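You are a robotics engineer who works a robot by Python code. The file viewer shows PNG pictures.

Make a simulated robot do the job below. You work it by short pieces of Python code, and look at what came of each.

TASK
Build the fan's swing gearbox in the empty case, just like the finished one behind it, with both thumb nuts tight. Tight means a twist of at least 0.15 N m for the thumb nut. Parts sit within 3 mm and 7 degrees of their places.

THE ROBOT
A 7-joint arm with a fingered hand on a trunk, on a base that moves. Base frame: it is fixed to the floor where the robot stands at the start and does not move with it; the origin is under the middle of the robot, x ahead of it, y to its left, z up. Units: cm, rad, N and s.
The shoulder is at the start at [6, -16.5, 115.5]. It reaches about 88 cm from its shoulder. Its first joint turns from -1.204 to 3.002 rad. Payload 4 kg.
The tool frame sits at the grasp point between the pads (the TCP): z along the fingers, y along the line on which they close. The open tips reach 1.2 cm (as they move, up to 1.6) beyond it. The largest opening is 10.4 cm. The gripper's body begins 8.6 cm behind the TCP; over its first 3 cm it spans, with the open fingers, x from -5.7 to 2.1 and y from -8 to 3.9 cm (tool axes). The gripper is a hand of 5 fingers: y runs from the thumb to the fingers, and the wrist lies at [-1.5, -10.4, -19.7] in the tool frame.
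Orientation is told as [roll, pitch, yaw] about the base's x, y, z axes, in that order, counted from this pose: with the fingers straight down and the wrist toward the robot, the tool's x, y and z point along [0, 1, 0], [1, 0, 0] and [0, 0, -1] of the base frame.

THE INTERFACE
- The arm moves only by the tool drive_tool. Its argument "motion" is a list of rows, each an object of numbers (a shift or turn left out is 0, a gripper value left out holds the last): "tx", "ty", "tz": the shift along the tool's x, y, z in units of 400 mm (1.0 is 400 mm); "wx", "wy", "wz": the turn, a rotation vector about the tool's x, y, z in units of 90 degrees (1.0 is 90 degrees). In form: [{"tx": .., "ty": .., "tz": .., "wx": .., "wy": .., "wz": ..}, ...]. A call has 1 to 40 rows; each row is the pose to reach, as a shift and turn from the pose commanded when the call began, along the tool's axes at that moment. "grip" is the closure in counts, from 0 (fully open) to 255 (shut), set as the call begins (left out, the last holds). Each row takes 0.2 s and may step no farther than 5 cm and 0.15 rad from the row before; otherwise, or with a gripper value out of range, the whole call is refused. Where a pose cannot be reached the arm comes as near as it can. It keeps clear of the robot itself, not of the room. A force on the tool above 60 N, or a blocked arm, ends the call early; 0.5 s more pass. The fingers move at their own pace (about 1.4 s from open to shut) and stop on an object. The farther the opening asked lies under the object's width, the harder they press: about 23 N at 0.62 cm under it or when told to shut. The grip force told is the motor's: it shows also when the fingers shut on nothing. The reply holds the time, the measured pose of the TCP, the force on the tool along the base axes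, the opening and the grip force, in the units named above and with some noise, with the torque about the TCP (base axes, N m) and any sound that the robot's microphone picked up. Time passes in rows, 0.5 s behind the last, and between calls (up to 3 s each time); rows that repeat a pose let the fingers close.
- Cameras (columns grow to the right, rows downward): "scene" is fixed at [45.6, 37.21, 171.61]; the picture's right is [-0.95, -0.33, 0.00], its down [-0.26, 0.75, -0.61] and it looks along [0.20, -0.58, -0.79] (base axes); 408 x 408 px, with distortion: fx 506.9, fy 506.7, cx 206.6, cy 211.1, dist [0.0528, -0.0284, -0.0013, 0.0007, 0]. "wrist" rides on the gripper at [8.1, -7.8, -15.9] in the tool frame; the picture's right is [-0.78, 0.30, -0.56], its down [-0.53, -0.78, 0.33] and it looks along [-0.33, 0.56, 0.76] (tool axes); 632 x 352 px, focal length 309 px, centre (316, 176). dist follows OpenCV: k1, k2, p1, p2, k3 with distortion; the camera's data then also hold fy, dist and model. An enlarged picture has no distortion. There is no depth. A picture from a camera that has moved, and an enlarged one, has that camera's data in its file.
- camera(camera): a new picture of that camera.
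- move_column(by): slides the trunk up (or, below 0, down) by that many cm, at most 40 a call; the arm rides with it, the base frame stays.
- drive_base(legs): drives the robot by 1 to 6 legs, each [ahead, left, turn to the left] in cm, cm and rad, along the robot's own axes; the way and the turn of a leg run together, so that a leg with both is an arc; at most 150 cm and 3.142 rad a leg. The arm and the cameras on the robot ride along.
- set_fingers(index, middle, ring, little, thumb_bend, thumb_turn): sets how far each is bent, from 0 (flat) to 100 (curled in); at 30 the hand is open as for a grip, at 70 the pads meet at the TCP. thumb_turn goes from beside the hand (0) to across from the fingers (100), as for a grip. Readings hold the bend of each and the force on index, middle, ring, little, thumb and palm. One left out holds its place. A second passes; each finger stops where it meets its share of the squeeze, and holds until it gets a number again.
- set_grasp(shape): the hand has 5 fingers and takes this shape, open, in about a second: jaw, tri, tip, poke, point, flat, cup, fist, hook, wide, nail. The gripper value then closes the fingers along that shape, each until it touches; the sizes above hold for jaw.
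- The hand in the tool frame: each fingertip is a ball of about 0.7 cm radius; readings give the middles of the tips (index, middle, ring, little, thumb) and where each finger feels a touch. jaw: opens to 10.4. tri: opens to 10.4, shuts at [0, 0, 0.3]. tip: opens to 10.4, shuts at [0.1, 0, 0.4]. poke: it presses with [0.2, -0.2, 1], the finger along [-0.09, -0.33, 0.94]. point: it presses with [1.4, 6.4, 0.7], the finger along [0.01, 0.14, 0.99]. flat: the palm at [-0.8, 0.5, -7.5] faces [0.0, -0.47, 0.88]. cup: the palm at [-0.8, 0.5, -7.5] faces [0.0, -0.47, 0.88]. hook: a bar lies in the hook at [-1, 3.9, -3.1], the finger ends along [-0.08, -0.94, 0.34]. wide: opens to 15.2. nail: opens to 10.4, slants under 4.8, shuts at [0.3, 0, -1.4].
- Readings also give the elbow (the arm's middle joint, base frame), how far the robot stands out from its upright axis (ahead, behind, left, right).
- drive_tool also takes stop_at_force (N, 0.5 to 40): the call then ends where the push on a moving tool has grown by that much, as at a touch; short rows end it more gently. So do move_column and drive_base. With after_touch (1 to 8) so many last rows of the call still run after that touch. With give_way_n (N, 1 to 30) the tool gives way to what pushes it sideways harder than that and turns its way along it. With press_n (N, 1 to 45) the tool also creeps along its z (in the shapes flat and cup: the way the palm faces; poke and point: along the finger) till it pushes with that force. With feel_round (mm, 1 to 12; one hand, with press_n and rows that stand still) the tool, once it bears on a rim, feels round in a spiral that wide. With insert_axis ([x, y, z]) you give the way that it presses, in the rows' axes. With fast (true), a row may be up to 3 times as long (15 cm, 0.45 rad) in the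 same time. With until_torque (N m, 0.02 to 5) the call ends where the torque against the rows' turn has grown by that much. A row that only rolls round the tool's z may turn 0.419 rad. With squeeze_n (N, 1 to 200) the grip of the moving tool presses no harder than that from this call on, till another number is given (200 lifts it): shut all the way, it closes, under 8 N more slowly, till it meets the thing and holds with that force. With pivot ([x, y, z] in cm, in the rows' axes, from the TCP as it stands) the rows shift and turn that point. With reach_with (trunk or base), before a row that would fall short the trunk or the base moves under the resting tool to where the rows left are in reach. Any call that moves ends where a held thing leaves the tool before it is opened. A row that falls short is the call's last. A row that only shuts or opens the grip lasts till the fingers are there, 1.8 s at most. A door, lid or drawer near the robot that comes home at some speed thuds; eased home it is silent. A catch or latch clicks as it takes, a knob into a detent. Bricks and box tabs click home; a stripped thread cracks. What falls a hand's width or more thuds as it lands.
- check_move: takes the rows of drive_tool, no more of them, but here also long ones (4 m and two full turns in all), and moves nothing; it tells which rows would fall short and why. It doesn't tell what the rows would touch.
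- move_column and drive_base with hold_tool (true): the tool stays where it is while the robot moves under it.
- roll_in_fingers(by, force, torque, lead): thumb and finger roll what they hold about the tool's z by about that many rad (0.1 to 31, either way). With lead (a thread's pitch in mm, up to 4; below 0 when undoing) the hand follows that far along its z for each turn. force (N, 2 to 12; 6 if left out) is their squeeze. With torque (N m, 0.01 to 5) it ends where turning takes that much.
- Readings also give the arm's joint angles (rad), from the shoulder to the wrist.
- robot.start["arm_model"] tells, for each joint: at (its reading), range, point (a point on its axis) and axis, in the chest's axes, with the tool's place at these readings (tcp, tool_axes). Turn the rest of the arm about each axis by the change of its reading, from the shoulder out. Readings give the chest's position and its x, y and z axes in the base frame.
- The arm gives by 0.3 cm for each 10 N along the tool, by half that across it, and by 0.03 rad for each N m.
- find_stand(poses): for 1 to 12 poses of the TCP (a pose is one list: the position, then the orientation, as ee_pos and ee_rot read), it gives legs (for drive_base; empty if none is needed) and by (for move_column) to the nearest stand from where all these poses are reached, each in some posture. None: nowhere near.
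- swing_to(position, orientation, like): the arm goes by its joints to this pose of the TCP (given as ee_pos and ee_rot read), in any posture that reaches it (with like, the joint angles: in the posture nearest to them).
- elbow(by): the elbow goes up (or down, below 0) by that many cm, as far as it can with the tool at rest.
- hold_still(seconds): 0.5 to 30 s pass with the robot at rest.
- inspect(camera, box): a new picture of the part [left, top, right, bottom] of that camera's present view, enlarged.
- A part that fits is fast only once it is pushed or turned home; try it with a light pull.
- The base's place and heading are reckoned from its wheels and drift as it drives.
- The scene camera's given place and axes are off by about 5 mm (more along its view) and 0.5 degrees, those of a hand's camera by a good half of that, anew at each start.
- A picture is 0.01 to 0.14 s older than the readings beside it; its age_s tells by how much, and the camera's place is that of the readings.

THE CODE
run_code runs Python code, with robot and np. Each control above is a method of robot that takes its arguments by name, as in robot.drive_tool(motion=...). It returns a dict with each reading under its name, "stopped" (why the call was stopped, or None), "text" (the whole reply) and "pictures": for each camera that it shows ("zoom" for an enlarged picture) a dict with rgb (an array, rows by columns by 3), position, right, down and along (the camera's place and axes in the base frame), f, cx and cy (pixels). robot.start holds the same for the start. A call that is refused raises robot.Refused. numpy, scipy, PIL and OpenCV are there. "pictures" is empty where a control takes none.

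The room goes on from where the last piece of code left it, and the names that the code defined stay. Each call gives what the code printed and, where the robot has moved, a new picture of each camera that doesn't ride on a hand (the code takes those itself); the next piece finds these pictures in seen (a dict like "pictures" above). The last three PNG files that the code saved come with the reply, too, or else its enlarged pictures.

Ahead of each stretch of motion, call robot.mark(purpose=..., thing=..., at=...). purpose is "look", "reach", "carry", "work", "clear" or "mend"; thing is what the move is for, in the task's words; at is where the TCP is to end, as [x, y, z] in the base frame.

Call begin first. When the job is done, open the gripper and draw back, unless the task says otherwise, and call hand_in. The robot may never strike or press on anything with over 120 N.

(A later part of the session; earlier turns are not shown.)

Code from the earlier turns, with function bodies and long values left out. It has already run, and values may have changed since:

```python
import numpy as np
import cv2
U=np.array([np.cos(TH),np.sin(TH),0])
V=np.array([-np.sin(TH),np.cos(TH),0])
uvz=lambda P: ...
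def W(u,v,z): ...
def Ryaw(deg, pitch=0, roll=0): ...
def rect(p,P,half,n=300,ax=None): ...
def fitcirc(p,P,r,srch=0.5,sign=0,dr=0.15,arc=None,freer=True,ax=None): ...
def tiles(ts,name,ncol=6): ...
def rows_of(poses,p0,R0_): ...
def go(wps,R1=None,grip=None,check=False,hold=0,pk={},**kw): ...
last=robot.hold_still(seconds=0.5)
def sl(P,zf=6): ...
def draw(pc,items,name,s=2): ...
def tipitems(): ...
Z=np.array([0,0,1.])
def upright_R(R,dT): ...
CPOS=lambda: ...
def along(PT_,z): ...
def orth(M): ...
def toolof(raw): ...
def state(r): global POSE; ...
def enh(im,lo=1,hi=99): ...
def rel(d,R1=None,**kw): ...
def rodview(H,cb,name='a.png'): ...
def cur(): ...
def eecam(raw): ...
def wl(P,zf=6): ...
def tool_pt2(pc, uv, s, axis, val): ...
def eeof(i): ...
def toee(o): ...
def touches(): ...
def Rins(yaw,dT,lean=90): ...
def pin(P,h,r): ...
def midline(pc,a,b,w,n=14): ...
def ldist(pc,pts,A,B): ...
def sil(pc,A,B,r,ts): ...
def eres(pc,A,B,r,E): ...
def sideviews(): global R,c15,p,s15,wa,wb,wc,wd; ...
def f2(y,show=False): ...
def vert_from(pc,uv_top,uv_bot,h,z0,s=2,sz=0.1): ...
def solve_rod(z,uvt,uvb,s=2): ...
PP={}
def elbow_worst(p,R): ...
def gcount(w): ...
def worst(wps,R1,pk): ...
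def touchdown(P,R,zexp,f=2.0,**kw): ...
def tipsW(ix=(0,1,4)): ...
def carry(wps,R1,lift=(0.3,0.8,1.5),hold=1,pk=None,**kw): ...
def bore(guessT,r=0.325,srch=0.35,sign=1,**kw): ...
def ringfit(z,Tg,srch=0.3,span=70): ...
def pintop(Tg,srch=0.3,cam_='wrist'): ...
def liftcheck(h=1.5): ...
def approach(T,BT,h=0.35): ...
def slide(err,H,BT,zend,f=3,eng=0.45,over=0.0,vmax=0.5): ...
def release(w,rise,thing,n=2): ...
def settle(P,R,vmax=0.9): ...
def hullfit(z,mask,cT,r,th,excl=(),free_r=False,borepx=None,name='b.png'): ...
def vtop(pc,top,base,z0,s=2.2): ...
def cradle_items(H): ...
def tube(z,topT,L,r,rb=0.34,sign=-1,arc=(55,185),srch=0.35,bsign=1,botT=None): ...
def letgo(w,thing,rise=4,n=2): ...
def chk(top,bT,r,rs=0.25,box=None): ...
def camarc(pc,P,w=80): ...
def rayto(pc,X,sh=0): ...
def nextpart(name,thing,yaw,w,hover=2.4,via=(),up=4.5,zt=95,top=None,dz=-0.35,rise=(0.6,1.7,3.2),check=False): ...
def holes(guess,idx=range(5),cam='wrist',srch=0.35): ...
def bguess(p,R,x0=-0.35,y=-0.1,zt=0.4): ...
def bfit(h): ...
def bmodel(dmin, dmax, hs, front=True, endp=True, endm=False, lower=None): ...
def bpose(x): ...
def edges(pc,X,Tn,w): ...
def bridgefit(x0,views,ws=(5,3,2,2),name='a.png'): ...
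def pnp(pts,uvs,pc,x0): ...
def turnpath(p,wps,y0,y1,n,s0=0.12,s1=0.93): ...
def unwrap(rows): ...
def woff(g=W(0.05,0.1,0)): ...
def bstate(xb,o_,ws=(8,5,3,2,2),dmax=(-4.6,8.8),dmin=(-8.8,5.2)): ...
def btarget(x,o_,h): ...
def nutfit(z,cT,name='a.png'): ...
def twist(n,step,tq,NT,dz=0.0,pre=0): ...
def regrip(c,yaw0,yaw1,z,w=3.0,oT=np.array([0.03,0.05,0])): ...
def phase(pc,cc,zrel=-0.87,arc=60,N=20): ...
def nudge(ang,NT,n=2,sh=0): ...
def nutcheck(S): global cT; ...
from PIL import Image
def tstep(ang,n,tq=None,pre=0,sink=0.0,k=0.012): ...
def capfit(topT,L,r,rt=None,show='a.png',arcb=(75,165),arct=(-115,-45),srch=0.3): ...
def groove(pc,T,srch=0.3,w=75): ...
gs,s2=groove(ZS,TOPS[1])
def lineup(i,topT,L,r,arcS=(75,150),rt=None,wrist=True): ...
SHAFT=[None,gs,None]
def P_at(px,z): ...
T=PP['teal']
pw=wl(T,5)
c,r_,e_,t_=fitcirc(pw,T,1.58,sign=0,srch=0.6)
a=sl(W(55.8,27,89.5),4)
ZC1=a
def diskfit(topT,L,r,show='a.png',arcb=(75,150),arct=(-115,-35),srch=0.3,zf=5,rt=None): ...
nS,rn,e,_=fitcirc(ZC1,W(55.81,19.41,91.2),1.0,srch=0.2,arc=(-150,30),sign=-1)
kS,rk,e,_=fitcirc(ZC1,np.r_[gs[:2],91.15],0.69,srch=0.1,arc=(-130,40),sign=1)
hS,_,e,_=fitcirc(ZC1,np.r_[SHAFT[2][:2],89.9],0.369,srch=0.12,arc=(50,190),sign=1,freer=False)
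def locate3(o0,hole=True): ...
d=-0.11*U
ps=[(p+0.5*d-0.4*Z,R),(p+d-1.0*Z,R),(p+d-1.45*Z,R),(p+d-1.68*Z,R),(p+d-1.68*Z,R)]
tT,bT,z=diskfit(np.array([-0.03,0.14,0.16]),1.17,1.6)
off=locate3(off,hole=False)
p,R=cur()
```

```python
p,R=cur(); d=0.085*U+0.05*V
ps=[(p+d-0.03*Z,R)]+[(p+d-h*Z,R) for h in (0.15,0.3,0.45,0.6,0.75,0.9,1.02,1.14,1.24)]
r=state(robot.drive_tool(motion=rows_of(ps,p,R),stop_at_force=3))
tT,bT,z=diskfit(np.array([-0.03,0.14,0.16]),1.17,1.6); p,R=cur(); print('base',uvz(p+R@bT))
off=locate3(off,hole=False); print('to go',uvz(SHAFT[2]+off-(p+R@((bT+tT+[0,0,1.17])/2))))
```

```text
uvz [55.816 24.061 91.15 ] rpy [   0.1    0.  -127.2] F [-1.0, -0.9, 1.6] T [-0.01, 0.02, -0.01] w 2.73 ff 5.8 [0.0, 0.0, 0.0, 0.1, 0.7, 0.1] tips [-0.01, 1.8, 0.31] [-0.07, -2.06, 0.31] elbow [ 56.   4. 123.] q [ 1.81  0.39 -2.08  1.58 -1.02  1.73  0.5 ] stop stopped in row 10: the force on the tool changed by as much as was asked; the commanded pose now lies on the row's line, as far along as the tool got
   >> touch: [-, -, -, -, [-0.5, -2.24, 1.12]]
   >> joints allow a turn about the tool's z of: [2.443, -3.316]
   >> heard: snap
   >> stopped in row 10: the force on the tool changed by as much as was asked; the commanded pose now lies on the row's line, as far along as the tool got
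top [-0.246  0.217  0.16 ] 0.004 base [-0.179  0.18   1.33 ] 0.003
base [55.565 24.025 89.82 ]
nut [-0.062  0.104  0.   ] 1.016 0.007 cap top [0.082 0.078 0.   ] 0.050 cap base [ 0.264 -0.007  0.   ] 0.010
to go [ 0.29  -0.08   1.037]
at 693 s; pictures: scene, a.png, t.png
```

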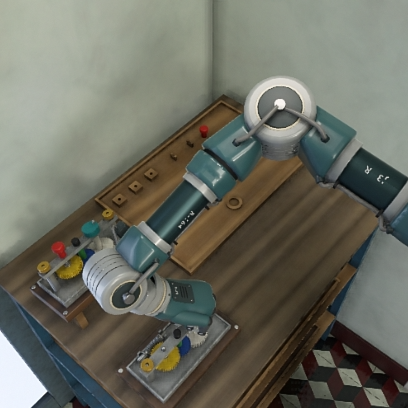

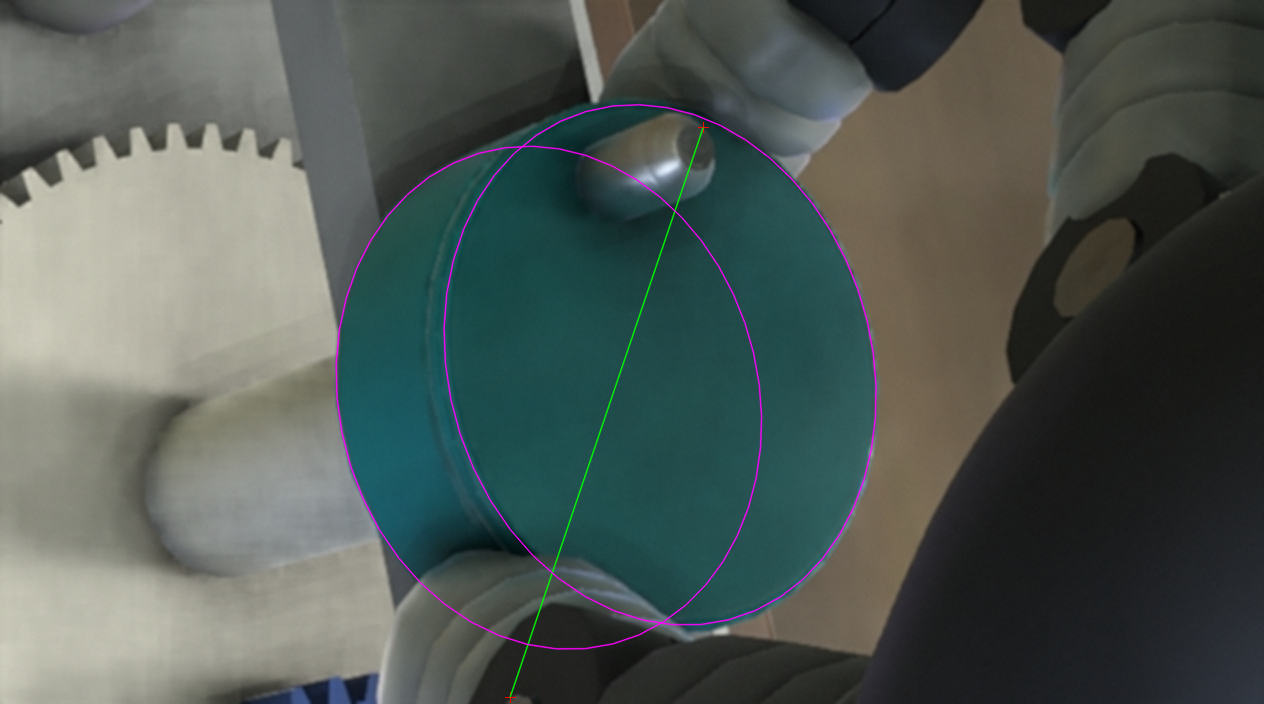

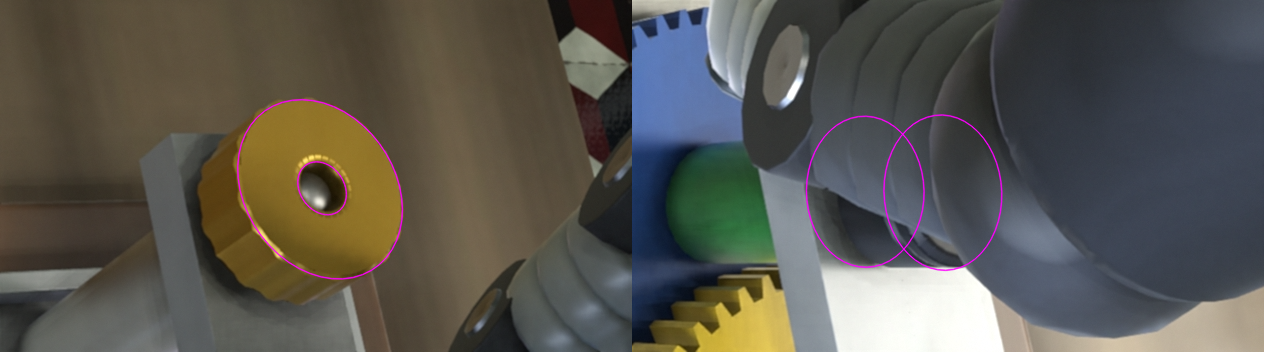

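```python
nextpart('red','red knob',-25,3.3,hover=2.4,check=True,rise=(0.8,2.0,3.4))
p,R=cur(); robot.mark(purpose='clear',thing='crank',at=list(p+4*Z))
state(robot.drive_tool(motion=rows_of([(p+0.1*Z,R),(p+0.2*Z,R)],p,R),grip=gcount(3.9)))
print(last['fingertips'])
assert last['gripper_width']>3.5
r=nextpart('red','red knob',-25,None,hover=2.4,rise=(0.8,2.0,3.4))
T=PP['red']; pw=wl(T,5); c,r_,e_,t_=fitcirc(pw,T,1.05,sign=0,srch=0.6); print(uvz(c),r_,e_)
p,R=cur(); print('tool',R.T@(c-p))
draw(pw,[('c',c,r_),('c',c-2.67*Z,0.65)],'a.png')
a=sl(W(55.8,27,89.5),4); Image.fromarray(a['rgb']).resize((1000,1000),Image.LANCZOS).save('c.png'); ZC2=a
```

```text
29 -21.122744345494386 every row is in reach
fingertips at the last pose, as now bent (base frame): [[77.6, -50.0, 87.7], [75.5, -48.9, 93.8], [74.1, -50.0, 94.5], [73.3, -50.8, 95.0], [75.0, -47.2, 87.7]]
uvz [55.805 24.142 91.32 ] rpy [  -0.1    0.  -127.1] F [0.2, -0.3, -0.8] T [-0.02, 0.01, 0.03] w 3.32 ff 0.1 [0.0, 0.0, 0.0, 0.0, 0.0, 0.0] tips [-0.01, 2.2, 0.47] [-0.02, -2.37, 0.29] elbow [ 56.   4. 123.] q [ 1.81  0.39 -2.08  1.57 -1.02  1.73  0.5 ] stop None
   >> joints allow a turn about the tool's z of: [2.443, -3.316]
[[-0.01, 2.2, 0.47], [-0.83, -0.34, -5.73], [-2.62, -0.49, -6.46], [-3.77, -0.46, -7.0], [-0.02, -2.37, 0.29]]
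Traceback (most recent call last):
  File "code257", line 5, in <module>
    assert last['gripper_width']>3.5
           ^^^^^^^^^^^^^^^^^^^^^^^^^
AssertionError
at 694 s; pictures: scene
```

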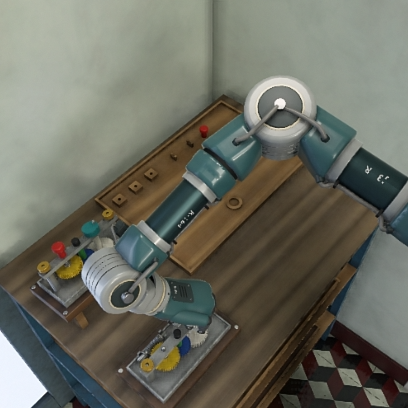

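```python
p,R=cur(); z=wl(p,4); draw(z,tipitems(),'a.png'); print(z['raw'].keys())
rr=robot.camera(camera='wrist'); print(rr['text'][:600])
```

```text
dict_keys(['position', 'right', 'down', 'along', 'f', 'cx', 'cy', 'age_s', 'rgb'])
taken
at 694 s; pictures: a.png
```

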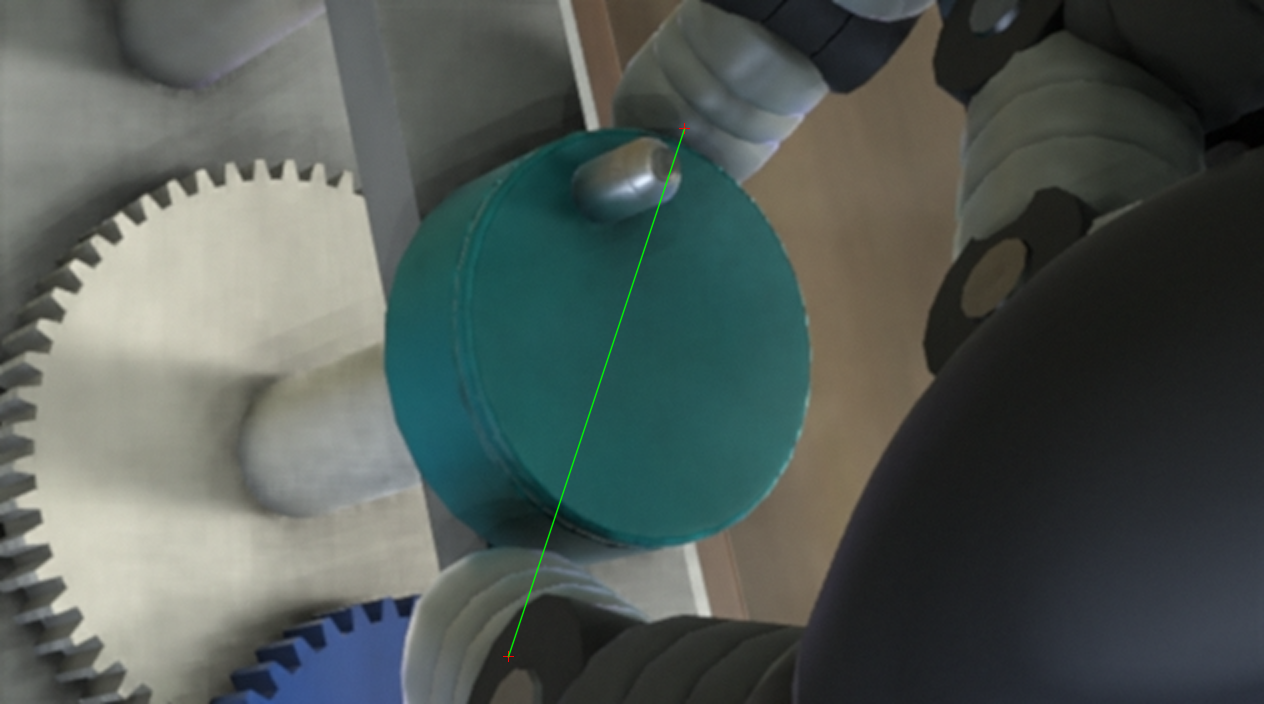

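```python
r=nextpart('red','red knob',-25,3.9,hover=2.4,rise=(0.25,0.9,2.0,3.4))
T=PP['red']; pw=wl(T,5); c,r_,e_,t_=fitcirc(pw,T,1.05,sign=0,srch=0.6); print(uvz(c),r_,e_)
p,R=cur(); print('tool',R.T@(c-p))
draw(pw,[('c',c,r_),('c',c-2.67*Z,0.65)],'a.png')
a=sl(W(55.8,27,89.5),4); Image.fromarray(a['rgb']).resize((1000,1000),Image.LANCZOS).save('c.png'); ZC2=a
```

```text
uvz [ 88.789 -17.356  88.38 ] rpy [ -0.2   0.1 -25. ] F [0.5, 0.6, 0.6] T [0.0, 0.0, -0.01] w 4.04 ff 0.1 [0.0, 0.0, 0.0, 0.0, 0.1, 0.0] tips [-0.02, 2.63, 0.37] [-0.03, -2.8, 0.31] elbow [ 48. -19. 118.] q [ 1.68  1.13 -2.07  1.03 -1.87  0.8  -2.19] stop None
   >> joints allow a turn about the tool's z of: [1.047, -0.349]
[ 88.828 -17.328  85.423] 1.0816779144004842 0.00796840634173257
tool [0.051 0.029 2.957]
at 701 s; pictures: scene, a.png, c.png
```

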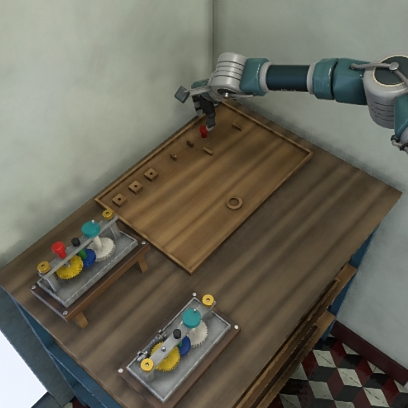

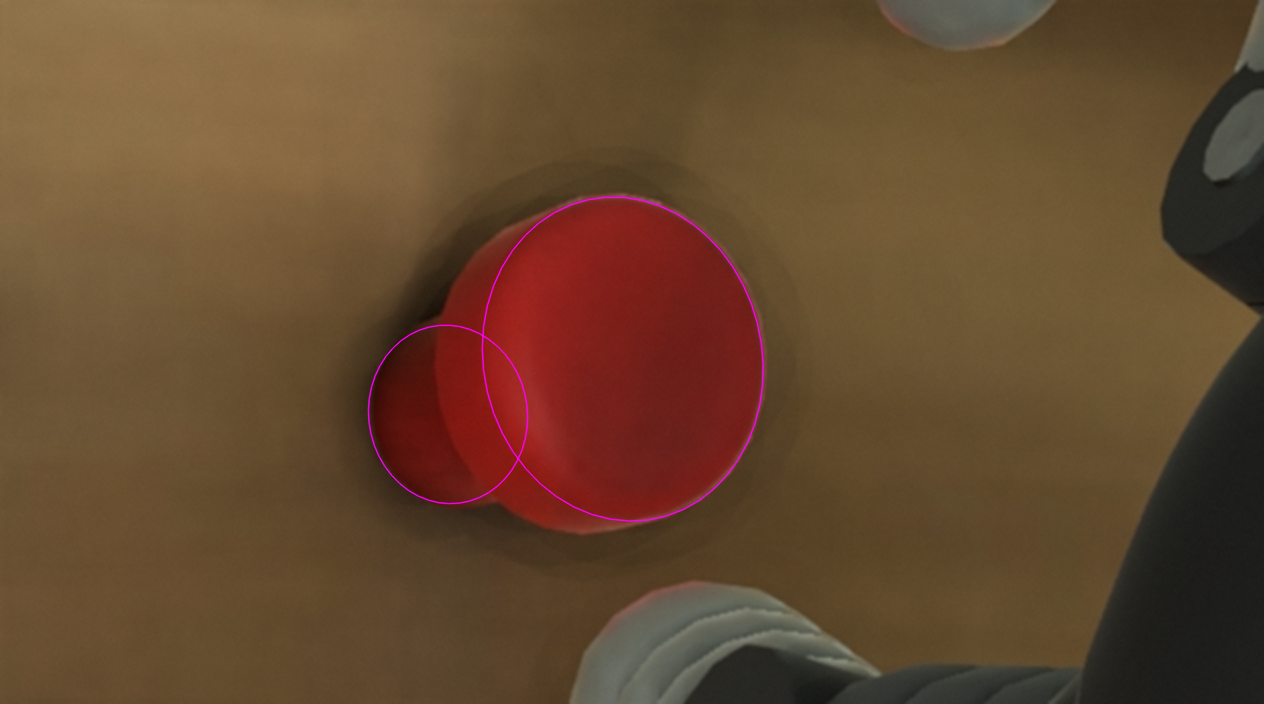

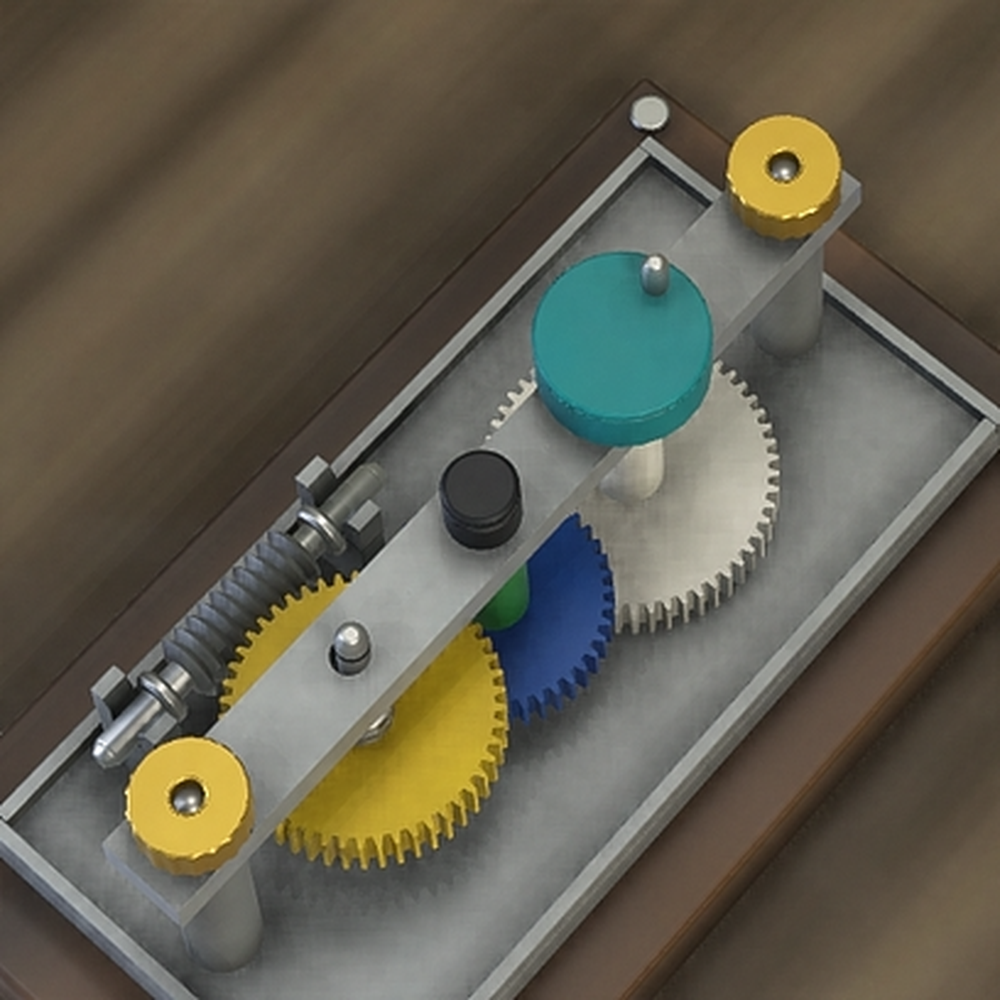

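```python
cR=c.copy()
Zc=sl(SHAFT[2]+0.4*Z,6)
ct,rt,e,_=fitcirc(Zc,np.r_[SHAFT[2][:2],91.27],1.59,srch=0.2,arc=(-130,40)); print(uvz(ct),rt,e)
cb,rb,e,_=fitcirc(Zc,np.r_[SHAFT[2][:2],90.1],1.6,srch=0.2,arc=(70,200)); print(uvz(cb),rb,e)
t=rect(Zc,ct,2.0,800); cv2.line(t,(400,400),(800,400),(255,0,255),1); cv2.circle(t,(400,400),int(1.11*200),(255,255,0),1)
t2=rect(z,np.r_[(SHAFT[2]+off)[:2],91.27],2.0,800); cv2.line(t2,(400,400),(800,400),(255,0,255),1)
Image.fromarray(np.hstack([t,t2])).save('b.png')
```

```text
[55.804 23.829 91.27 ] 1.5930392071072657 0.0027781059369067496
[55.813 23.838 90.1  ] 1.5972811913283465 0.0036914065771807003
at 701 s; pictures: b.png
```

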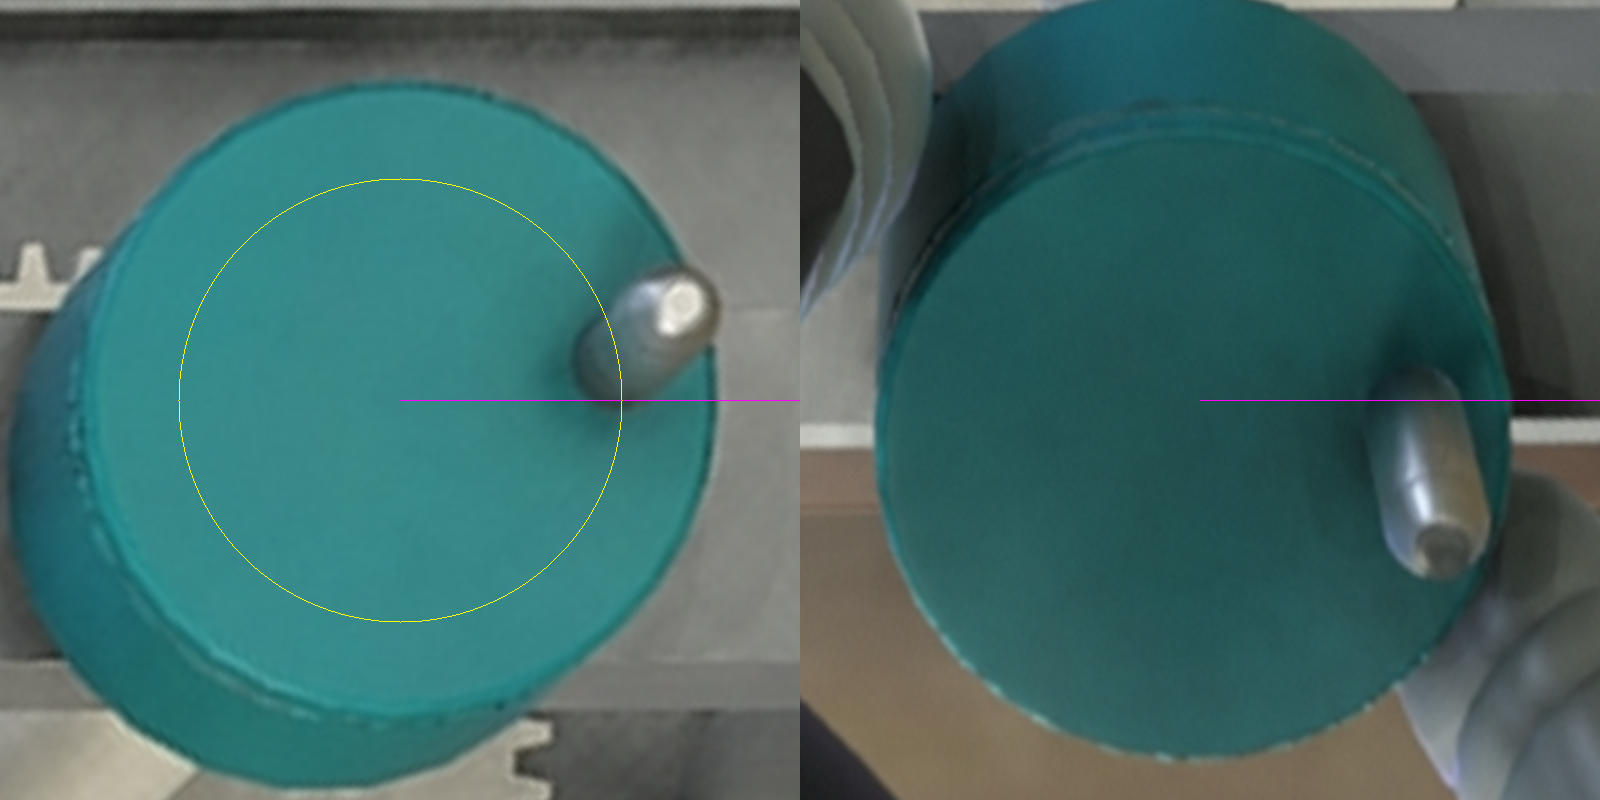

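```python
R=Ryaw(-25); P=cR-R@np.array([0.0,0.0,0]); P[2]=85.42-0.05
p,_=cur(); go([np.r_[P[:2],(p[2]+P[2])/2],P],R,grip=gcount(3.2),pk=dict(vmax=0.9,acc=0.4,vend=0.22,rc=1),hold=1)
def redfit(topT,show='a.png'):
    p,R=cur(); z=wl(p+R@(topT+[0,0,1.0]),5); ax=(R[:,1],R[:,0])
    t,_,e1,_=fitcirc(z,p+R@topT,1.075,srch=0.35,arc=(-115,-35),freer=False,ax=ax)
    b,_,e2,_=fitcirc(z,t+R@np.array([0,0,2.67]),0.65,srch=0.25,arc=(65,165),freer=False,ax=ax)
    tT,bT=R.T@(t-p),R.T@(b-p); print('top',tT,'%.3f'%e1,'base',bT,'%.3f'%e2,'lean',np.degrees((bT-tT)[:2]/2.67))
    draw(z,tipitems()+[('c',t,1.075),('c',b,0.65)],show); return tT,bT,z
p,R=cur(); tT,bT,z=redfit(np.array([0,0,p[2]-85.42]))
```

```text
uvz [ 88.919 -17.413  85.09 ] rpy [ -0.2   0.1 -25. ] F [0.7, -0.2, 0.2] T [0.04, 0.01, 0.01] w 3.16 ff 0.0 [0.0, 0.0, 0.1, 0.1, 0.0, 0.1] tips [0.02, 2.3, 0.47] [0.01, -2.3, 0.3] elbow [ 49. -18. 117.] q [ 1.6   1.1  -2.08  0.98 -1.86  0.72 -2.15] stop None
   >> joints allow a turn about the tool's z of: [1.047, -0.349]
top [ 0.09  -0.069 -0.33 ] 0.004 base [ 0.055 -0.036  2.34 ] 0.005 lean [-0.755  0.699]
at 702 s; pictures: scene, a.png
```

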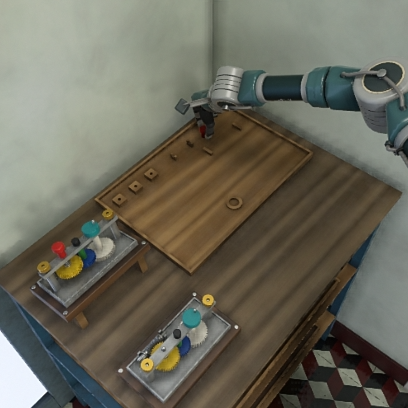

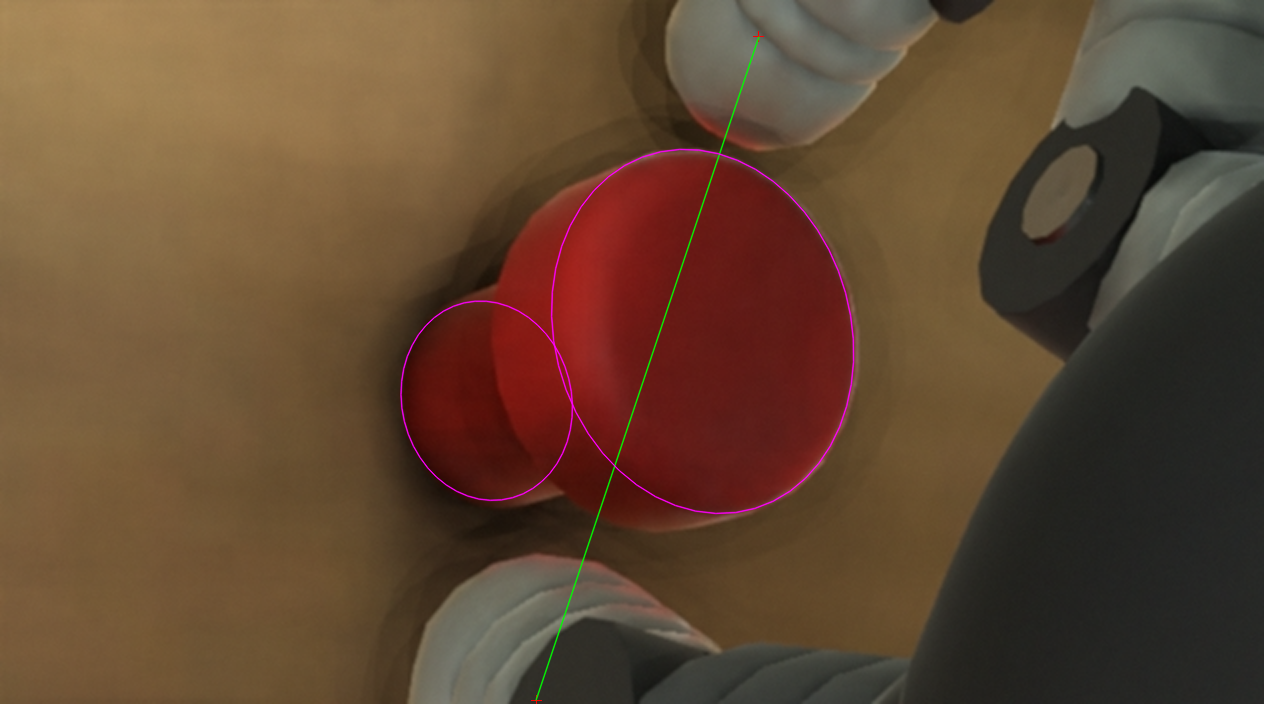

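```python
p,R=cur(); p1=p+R@np.array([0.06,-0.05,-0.27])
r=state(robot.drive_tool(motion=rows_of([(p1,R)]*5,p,R),grip=255,squeeze_n=5))
tT,bT,z=redfit(np.array([0,0,-0.06]),'b.png')
if last['finger forces'][0]>2 and last['finger forces'][4]>2 and abs(tT[0])<0.22:
    robot.mark(purpose='carry',thing='red knob',at=list(SHAFT[0]+1.85*Z))
    ok=liftcheck(1.6); tT,bT,z=redfit(tT)
```

```text
uvz [ 88.728 -17.337  85.47 ] rpy [ -0.2   0.  -25. ] F [0.3, -0.4, 0.7] T [0.0, 0.01, 0.03] w 1.19 ff 5.4 [5.9, 0.0, 0.0, 0.0, 5.7, 0.1] tips [0.05, 1.41, 0.51] [-0.02, -1.73, 0.28] elbow [ 49. -18. 117.] q [ 1.61  1.1  -2.08  0.99 -1.86  0.73 -2.16] stop None
   >> mean force: [-0.04, -0.04, 0.61]
   >> touch: [[0.15, 0.92, 0.48], -, -, -, [0.0, -1.19, 0.42]]
   >> joints allow a turn about the tool's z of: [1.047, -0.349]
top [ 0.159 -0.207 -0.06 ] 0.003 base [ 0.107 -0.155  2.61 ] 0.005 lean [-1.108  1.128]
uvz [ 88.75  -17.339  87.   ] rpy [ -0.2   0.1 -25. ] F [-0.3, 1.2, 0.5] T [0.01, -0.01, 0.0] w 1.19 ff 5.2 [5.4, 0.0, 0.1, 0.0, 5.5, 0.1] tips [0.05, 1.41, 0.51] [-0.02, -1.73, 0.28] elbow [ 49. -18. 117.] q [ 1.64  1.12 -2.07  1.01 -1.87  0.76 -2.17] stop None
   >> touch: [[0.08, 0.92, 0.58], -, -, -, [0.04, -1.24, 0.39]]
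   >> joints allow a turn about the tool's z of: [1.047, -0.349]
top [ 0.186 -0.201 -0.06 ] 0.004 base [ 0.112 -0.195  2.61 ] 0.003 lean [-1.6    0.134]
at 705 s; pictures: scene, b.png, a.png
```

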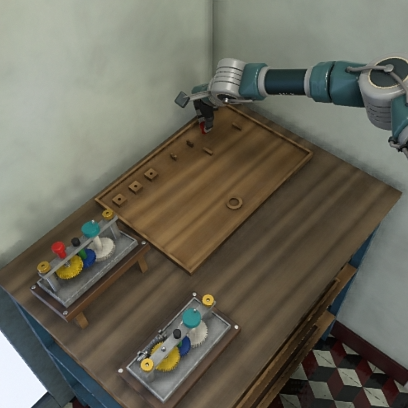

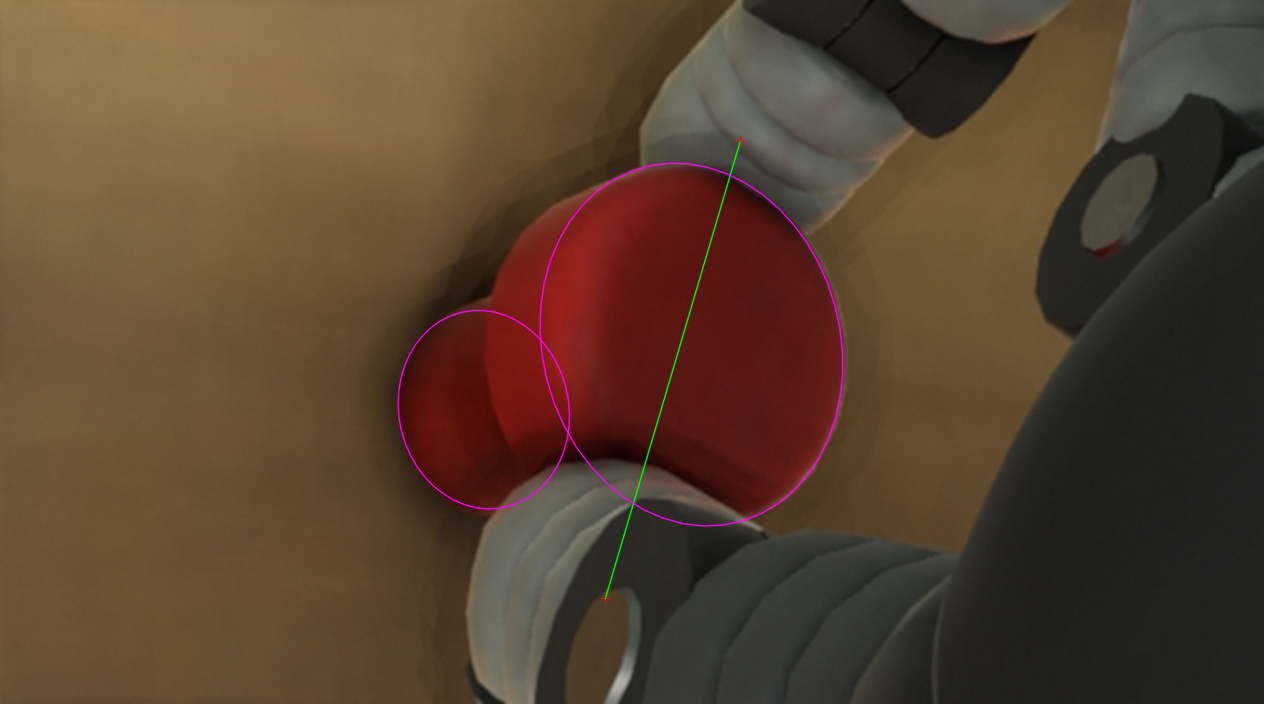

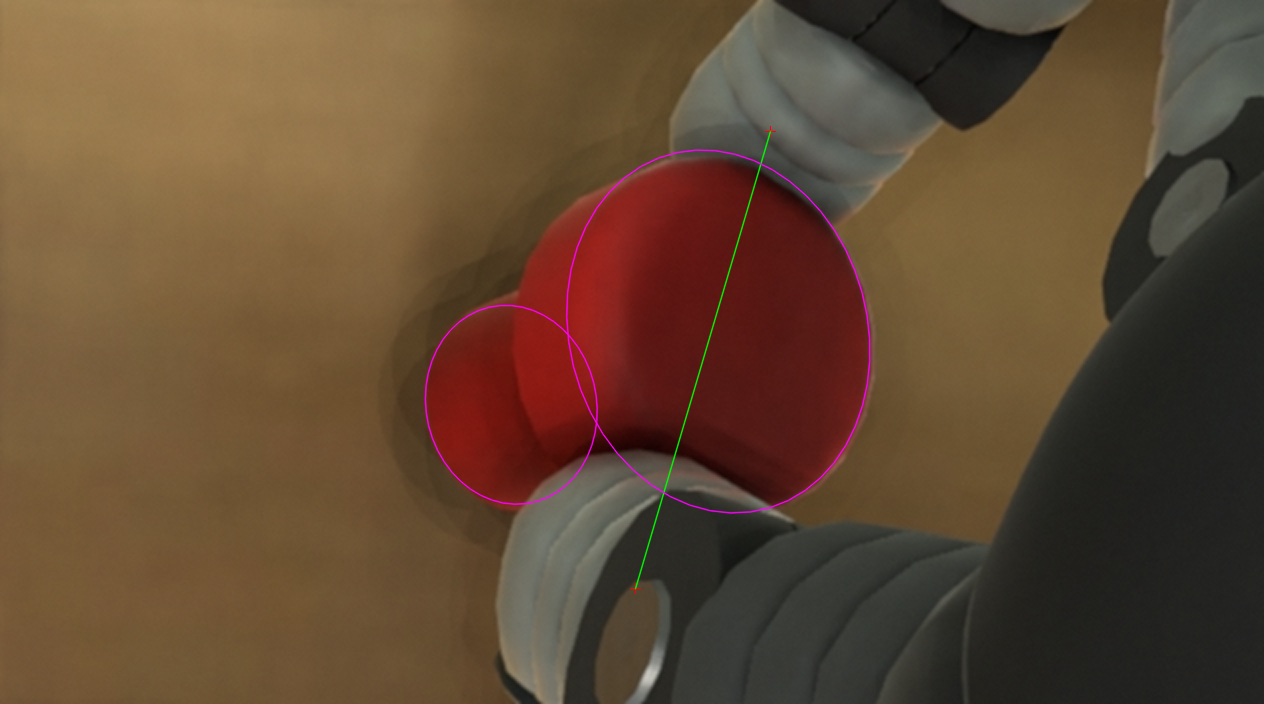

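```python
BT=np.array([0.06,-0.13,2.7]); p,R=cur(); R1=Ryaw(25); Ph=SHAFT[0]+0.04*U+0.1*V+1.1*Z-R1@BT
carry([np.r_[p[:2],92.5]-1.5*U+2*V,W(68,13,97.5),Ph+1.8*Z,Ph],R1,lift=(),pk=dict(rc=5,vmax=3.8))
def redfit(topT,show='a.png',rs=0.69):
    p,R=cur(); z=wl(p+R@(topT+[0,0,1.6]),5); ax=(R[:,1],R[:,0])
    t,_,e1,_=fitcirc(z,p+R@topT,1.075,srch=0.2,arc=(-115,-45),freer=False,ax=ax)
    b,_,e2,_=fitcirc(z,t+R@np.array([0,0,2.67]),rs,srch=0.15,arc=(65,165),freer=False,ax=ax)
    tT,bT=R.T@(t-p),R.T@(b-p); print('top',tT,'%.3f'%e1,'base',bT,'%.3f'%e2,'lean',np.degrees((bT-tT)[:2]/2.67))
    draw(z,tipitems()+[('c',t,1.075),('c',b,rs)],show); return tT,bT,z
tT,bT,z=redfit(np.array([0.13,-0.15,0.03]))
p,R=cur(); B0=p+R@bT; gw,s1=groove(z,SHAFT[0]+0.04*U+0.1*V,0.25,w=60); print('wrist to go',uvz(gw-B0),s1)
ZS=sl(SHAFT[0]+1.5*Z,6)
ts_,_,e2,_=fitcirc(ZS,p+R@tT-0.04*U-0.1*V,1.075,srch=0.35,arc=(-85,-25),freer=False); bs,_,e,_=fitcirc(ZS,ts_-2.67*Z,0.69,srch=0.15,arc=(90,180),freer=False)
print('scene to go: base',uvz(SHAFT[0]-bs),e,'top',uvz(SHAFT[0]-ts_),e2)
draw(z,[('c',gw-0.47*Z,0.3),('c',B0,0.69),('c',p+R@tT,1.075)],'a.png'); draw(ZS,[('c',SHAFT[0]-0.47*Z,0.3),('c',bs,0.69),('c',ts_,1.075)],'b.png',s=2.5);
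```

```text
uvz [56.168 31.024 94.46 ] rpy [-0.2 -0.2 24.9] F [-0.6, 0.5, 0.2] T [0.03, -0.01, 0.0] w 1.19 ff 5.0 [5.3, 0.0, 0.0, 0.0, 5.2, 0.1] tips [0.05, 1.41, 0.51] [-0.02, -1.73, 0.28] elbow [ 55.  -4. 123.] q [ 1.81  0.65 -1.94  2.2  -2.23  1.28 -1.48] stop None
   >> touch: [[0.08, 0.92, 0.42], -, -, -, [-0.02, -1.24, 0.38]]
   >> joints allow a turn about the tool's z of: [5.061, -0.873]
top [ 0.148 -0.143  0.03 ] 0.003 base [ 0.054 -0.134  2.7  ] 0.003 lean [-2.026  0.195]
wrist to go [-0.155 -0.164 -0.903] 39.3996231873419
scene to go: base [-0.158 -0.151 -0.902] 0.002662392958026172 top [-0.124 -0.216 -3.572] 0.0024775894471651405
at 710 s; pictures: scene, a.png, b.png
```

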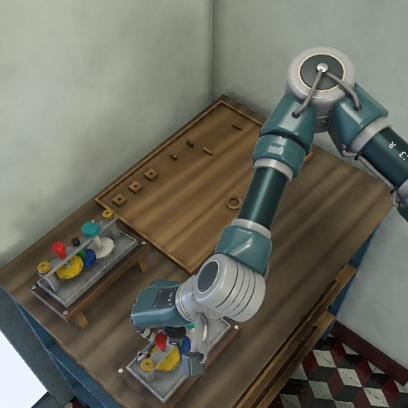

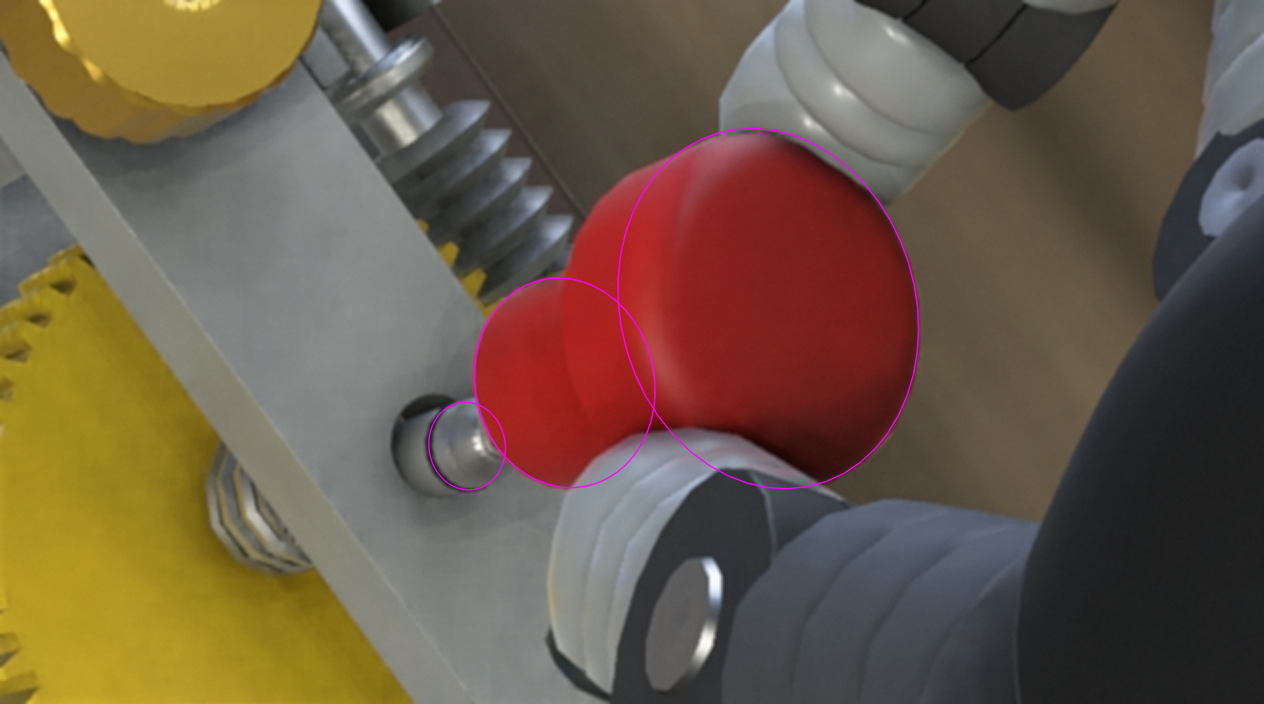

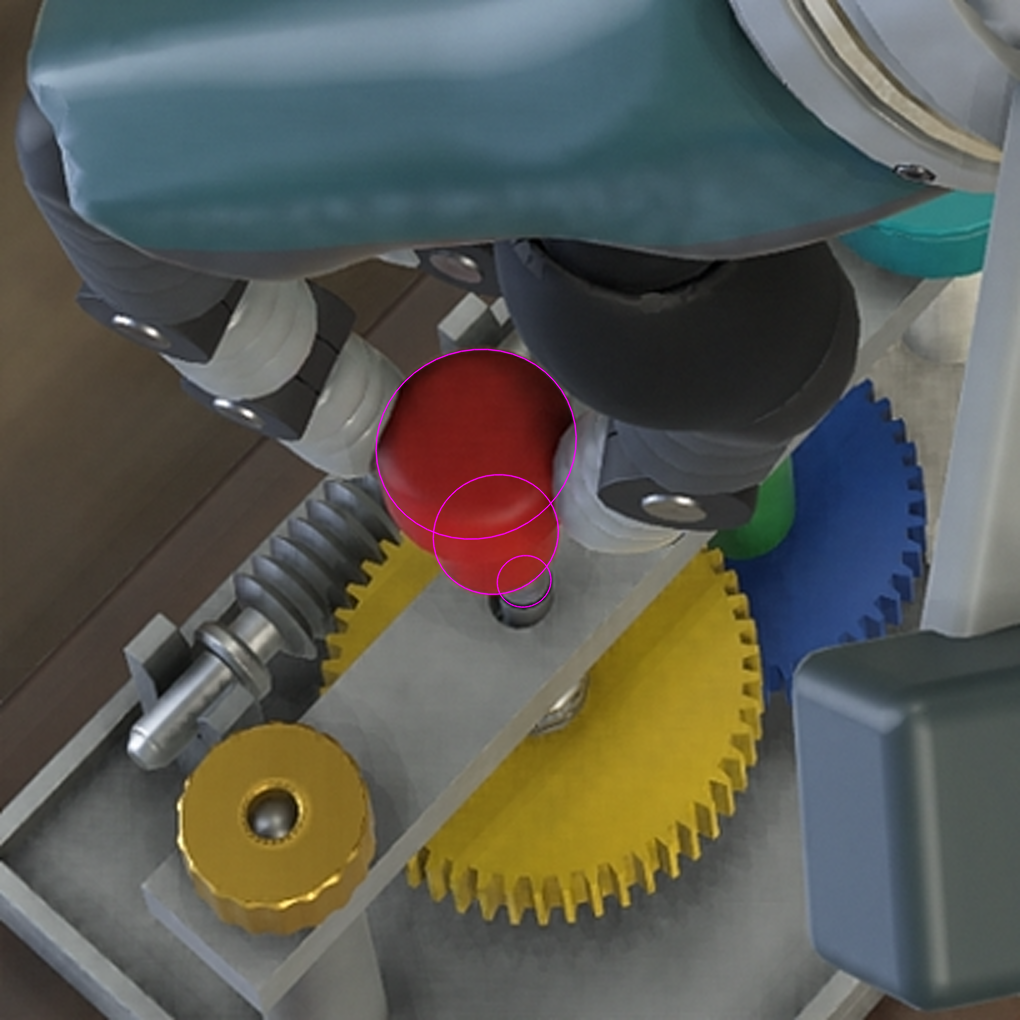

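```python
p,R=cur(); d=-0.125*U-0.13*V
ps=[(p+0.7*d-0.25*Z,R),(p+d-0.52*Z,R),(p+d-0.7*Z,R),(p+d-0.7*Z,R)]
state(robot.drive_tool(motion=rows_of(ps,p,R)))
tT,bT,z1=redfit(np.array([0.13,-0.15,0.03])); p,R=cur(); B0=p+R@bT
h0,_,e,_=fitcirc(z,np.r_[gw[:2],89.9],0.369,srch=0.12,arc=(70,200),sign=1,freer=False)
h1_,_,e1,_=fitcirc(z1,h0,0.369,srch=0.2,arc=(90,200),sign=1,freer=False); print('wrist to go',uvz(gw+h1_-h0-B0),e,e1)
ZS=sl(SHAFT[0]+1.5*Z,6)
t2,_,e2,_=fitcirc(ZS,p+R@tT-0.04*U-0.1*V,1.075,srch=0.3,arc=(-85,-25),freer=False); print('scene to go',uvz(SHAFT[0]-(t2+bs-ts_)),e2)
draw(z1,[('c',h1_,0.369),('c',B0,0.69)],'a.png'); draw(ZS,[('c',t2+bs-ts_,0.69),('c',t2,1.075)],'b.png',s=2.5);
```

```text
uvz [55.841 30.981 93.75 ] rpy [-0.2 -0.2 24.9] F [0.7, -0.4, 0.7] T [-0.02, -0.02, -0.05] w 1.19 ff 5.6 [5.3, 0.0, 0.0, 0.0, 5.2, 0.0] tips [0.05, 1.41, 0.51] [-0.02, -1.73, 0.28] elbow [ 55.  -4. 123.] q [ 1.79  0.64 -1.95  2.2  -2.25  1.28 -1.47] stop None
   >> touch: [[0.02, 0.9, 0.46], -, -, -, [-0.04, -1.23, 0.34]]
   >> joints allow a turn about the tool's z of: [5.061, -0.873]
top [ 0.152 -0.142  0.03 ] 0.002 base [ 0.056 -0.145  2.7  ] 0.002 lean [-2.06  -0.068]
wrist to go [ 0.051 -0.074 -0.193] 0.0010832612501608385 0.001905631599622759
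scene to go [ 0.017 -0.072 -0.192] 0.0033518857310304018
at 710 s; pictures: scene, a.png, b.png
```

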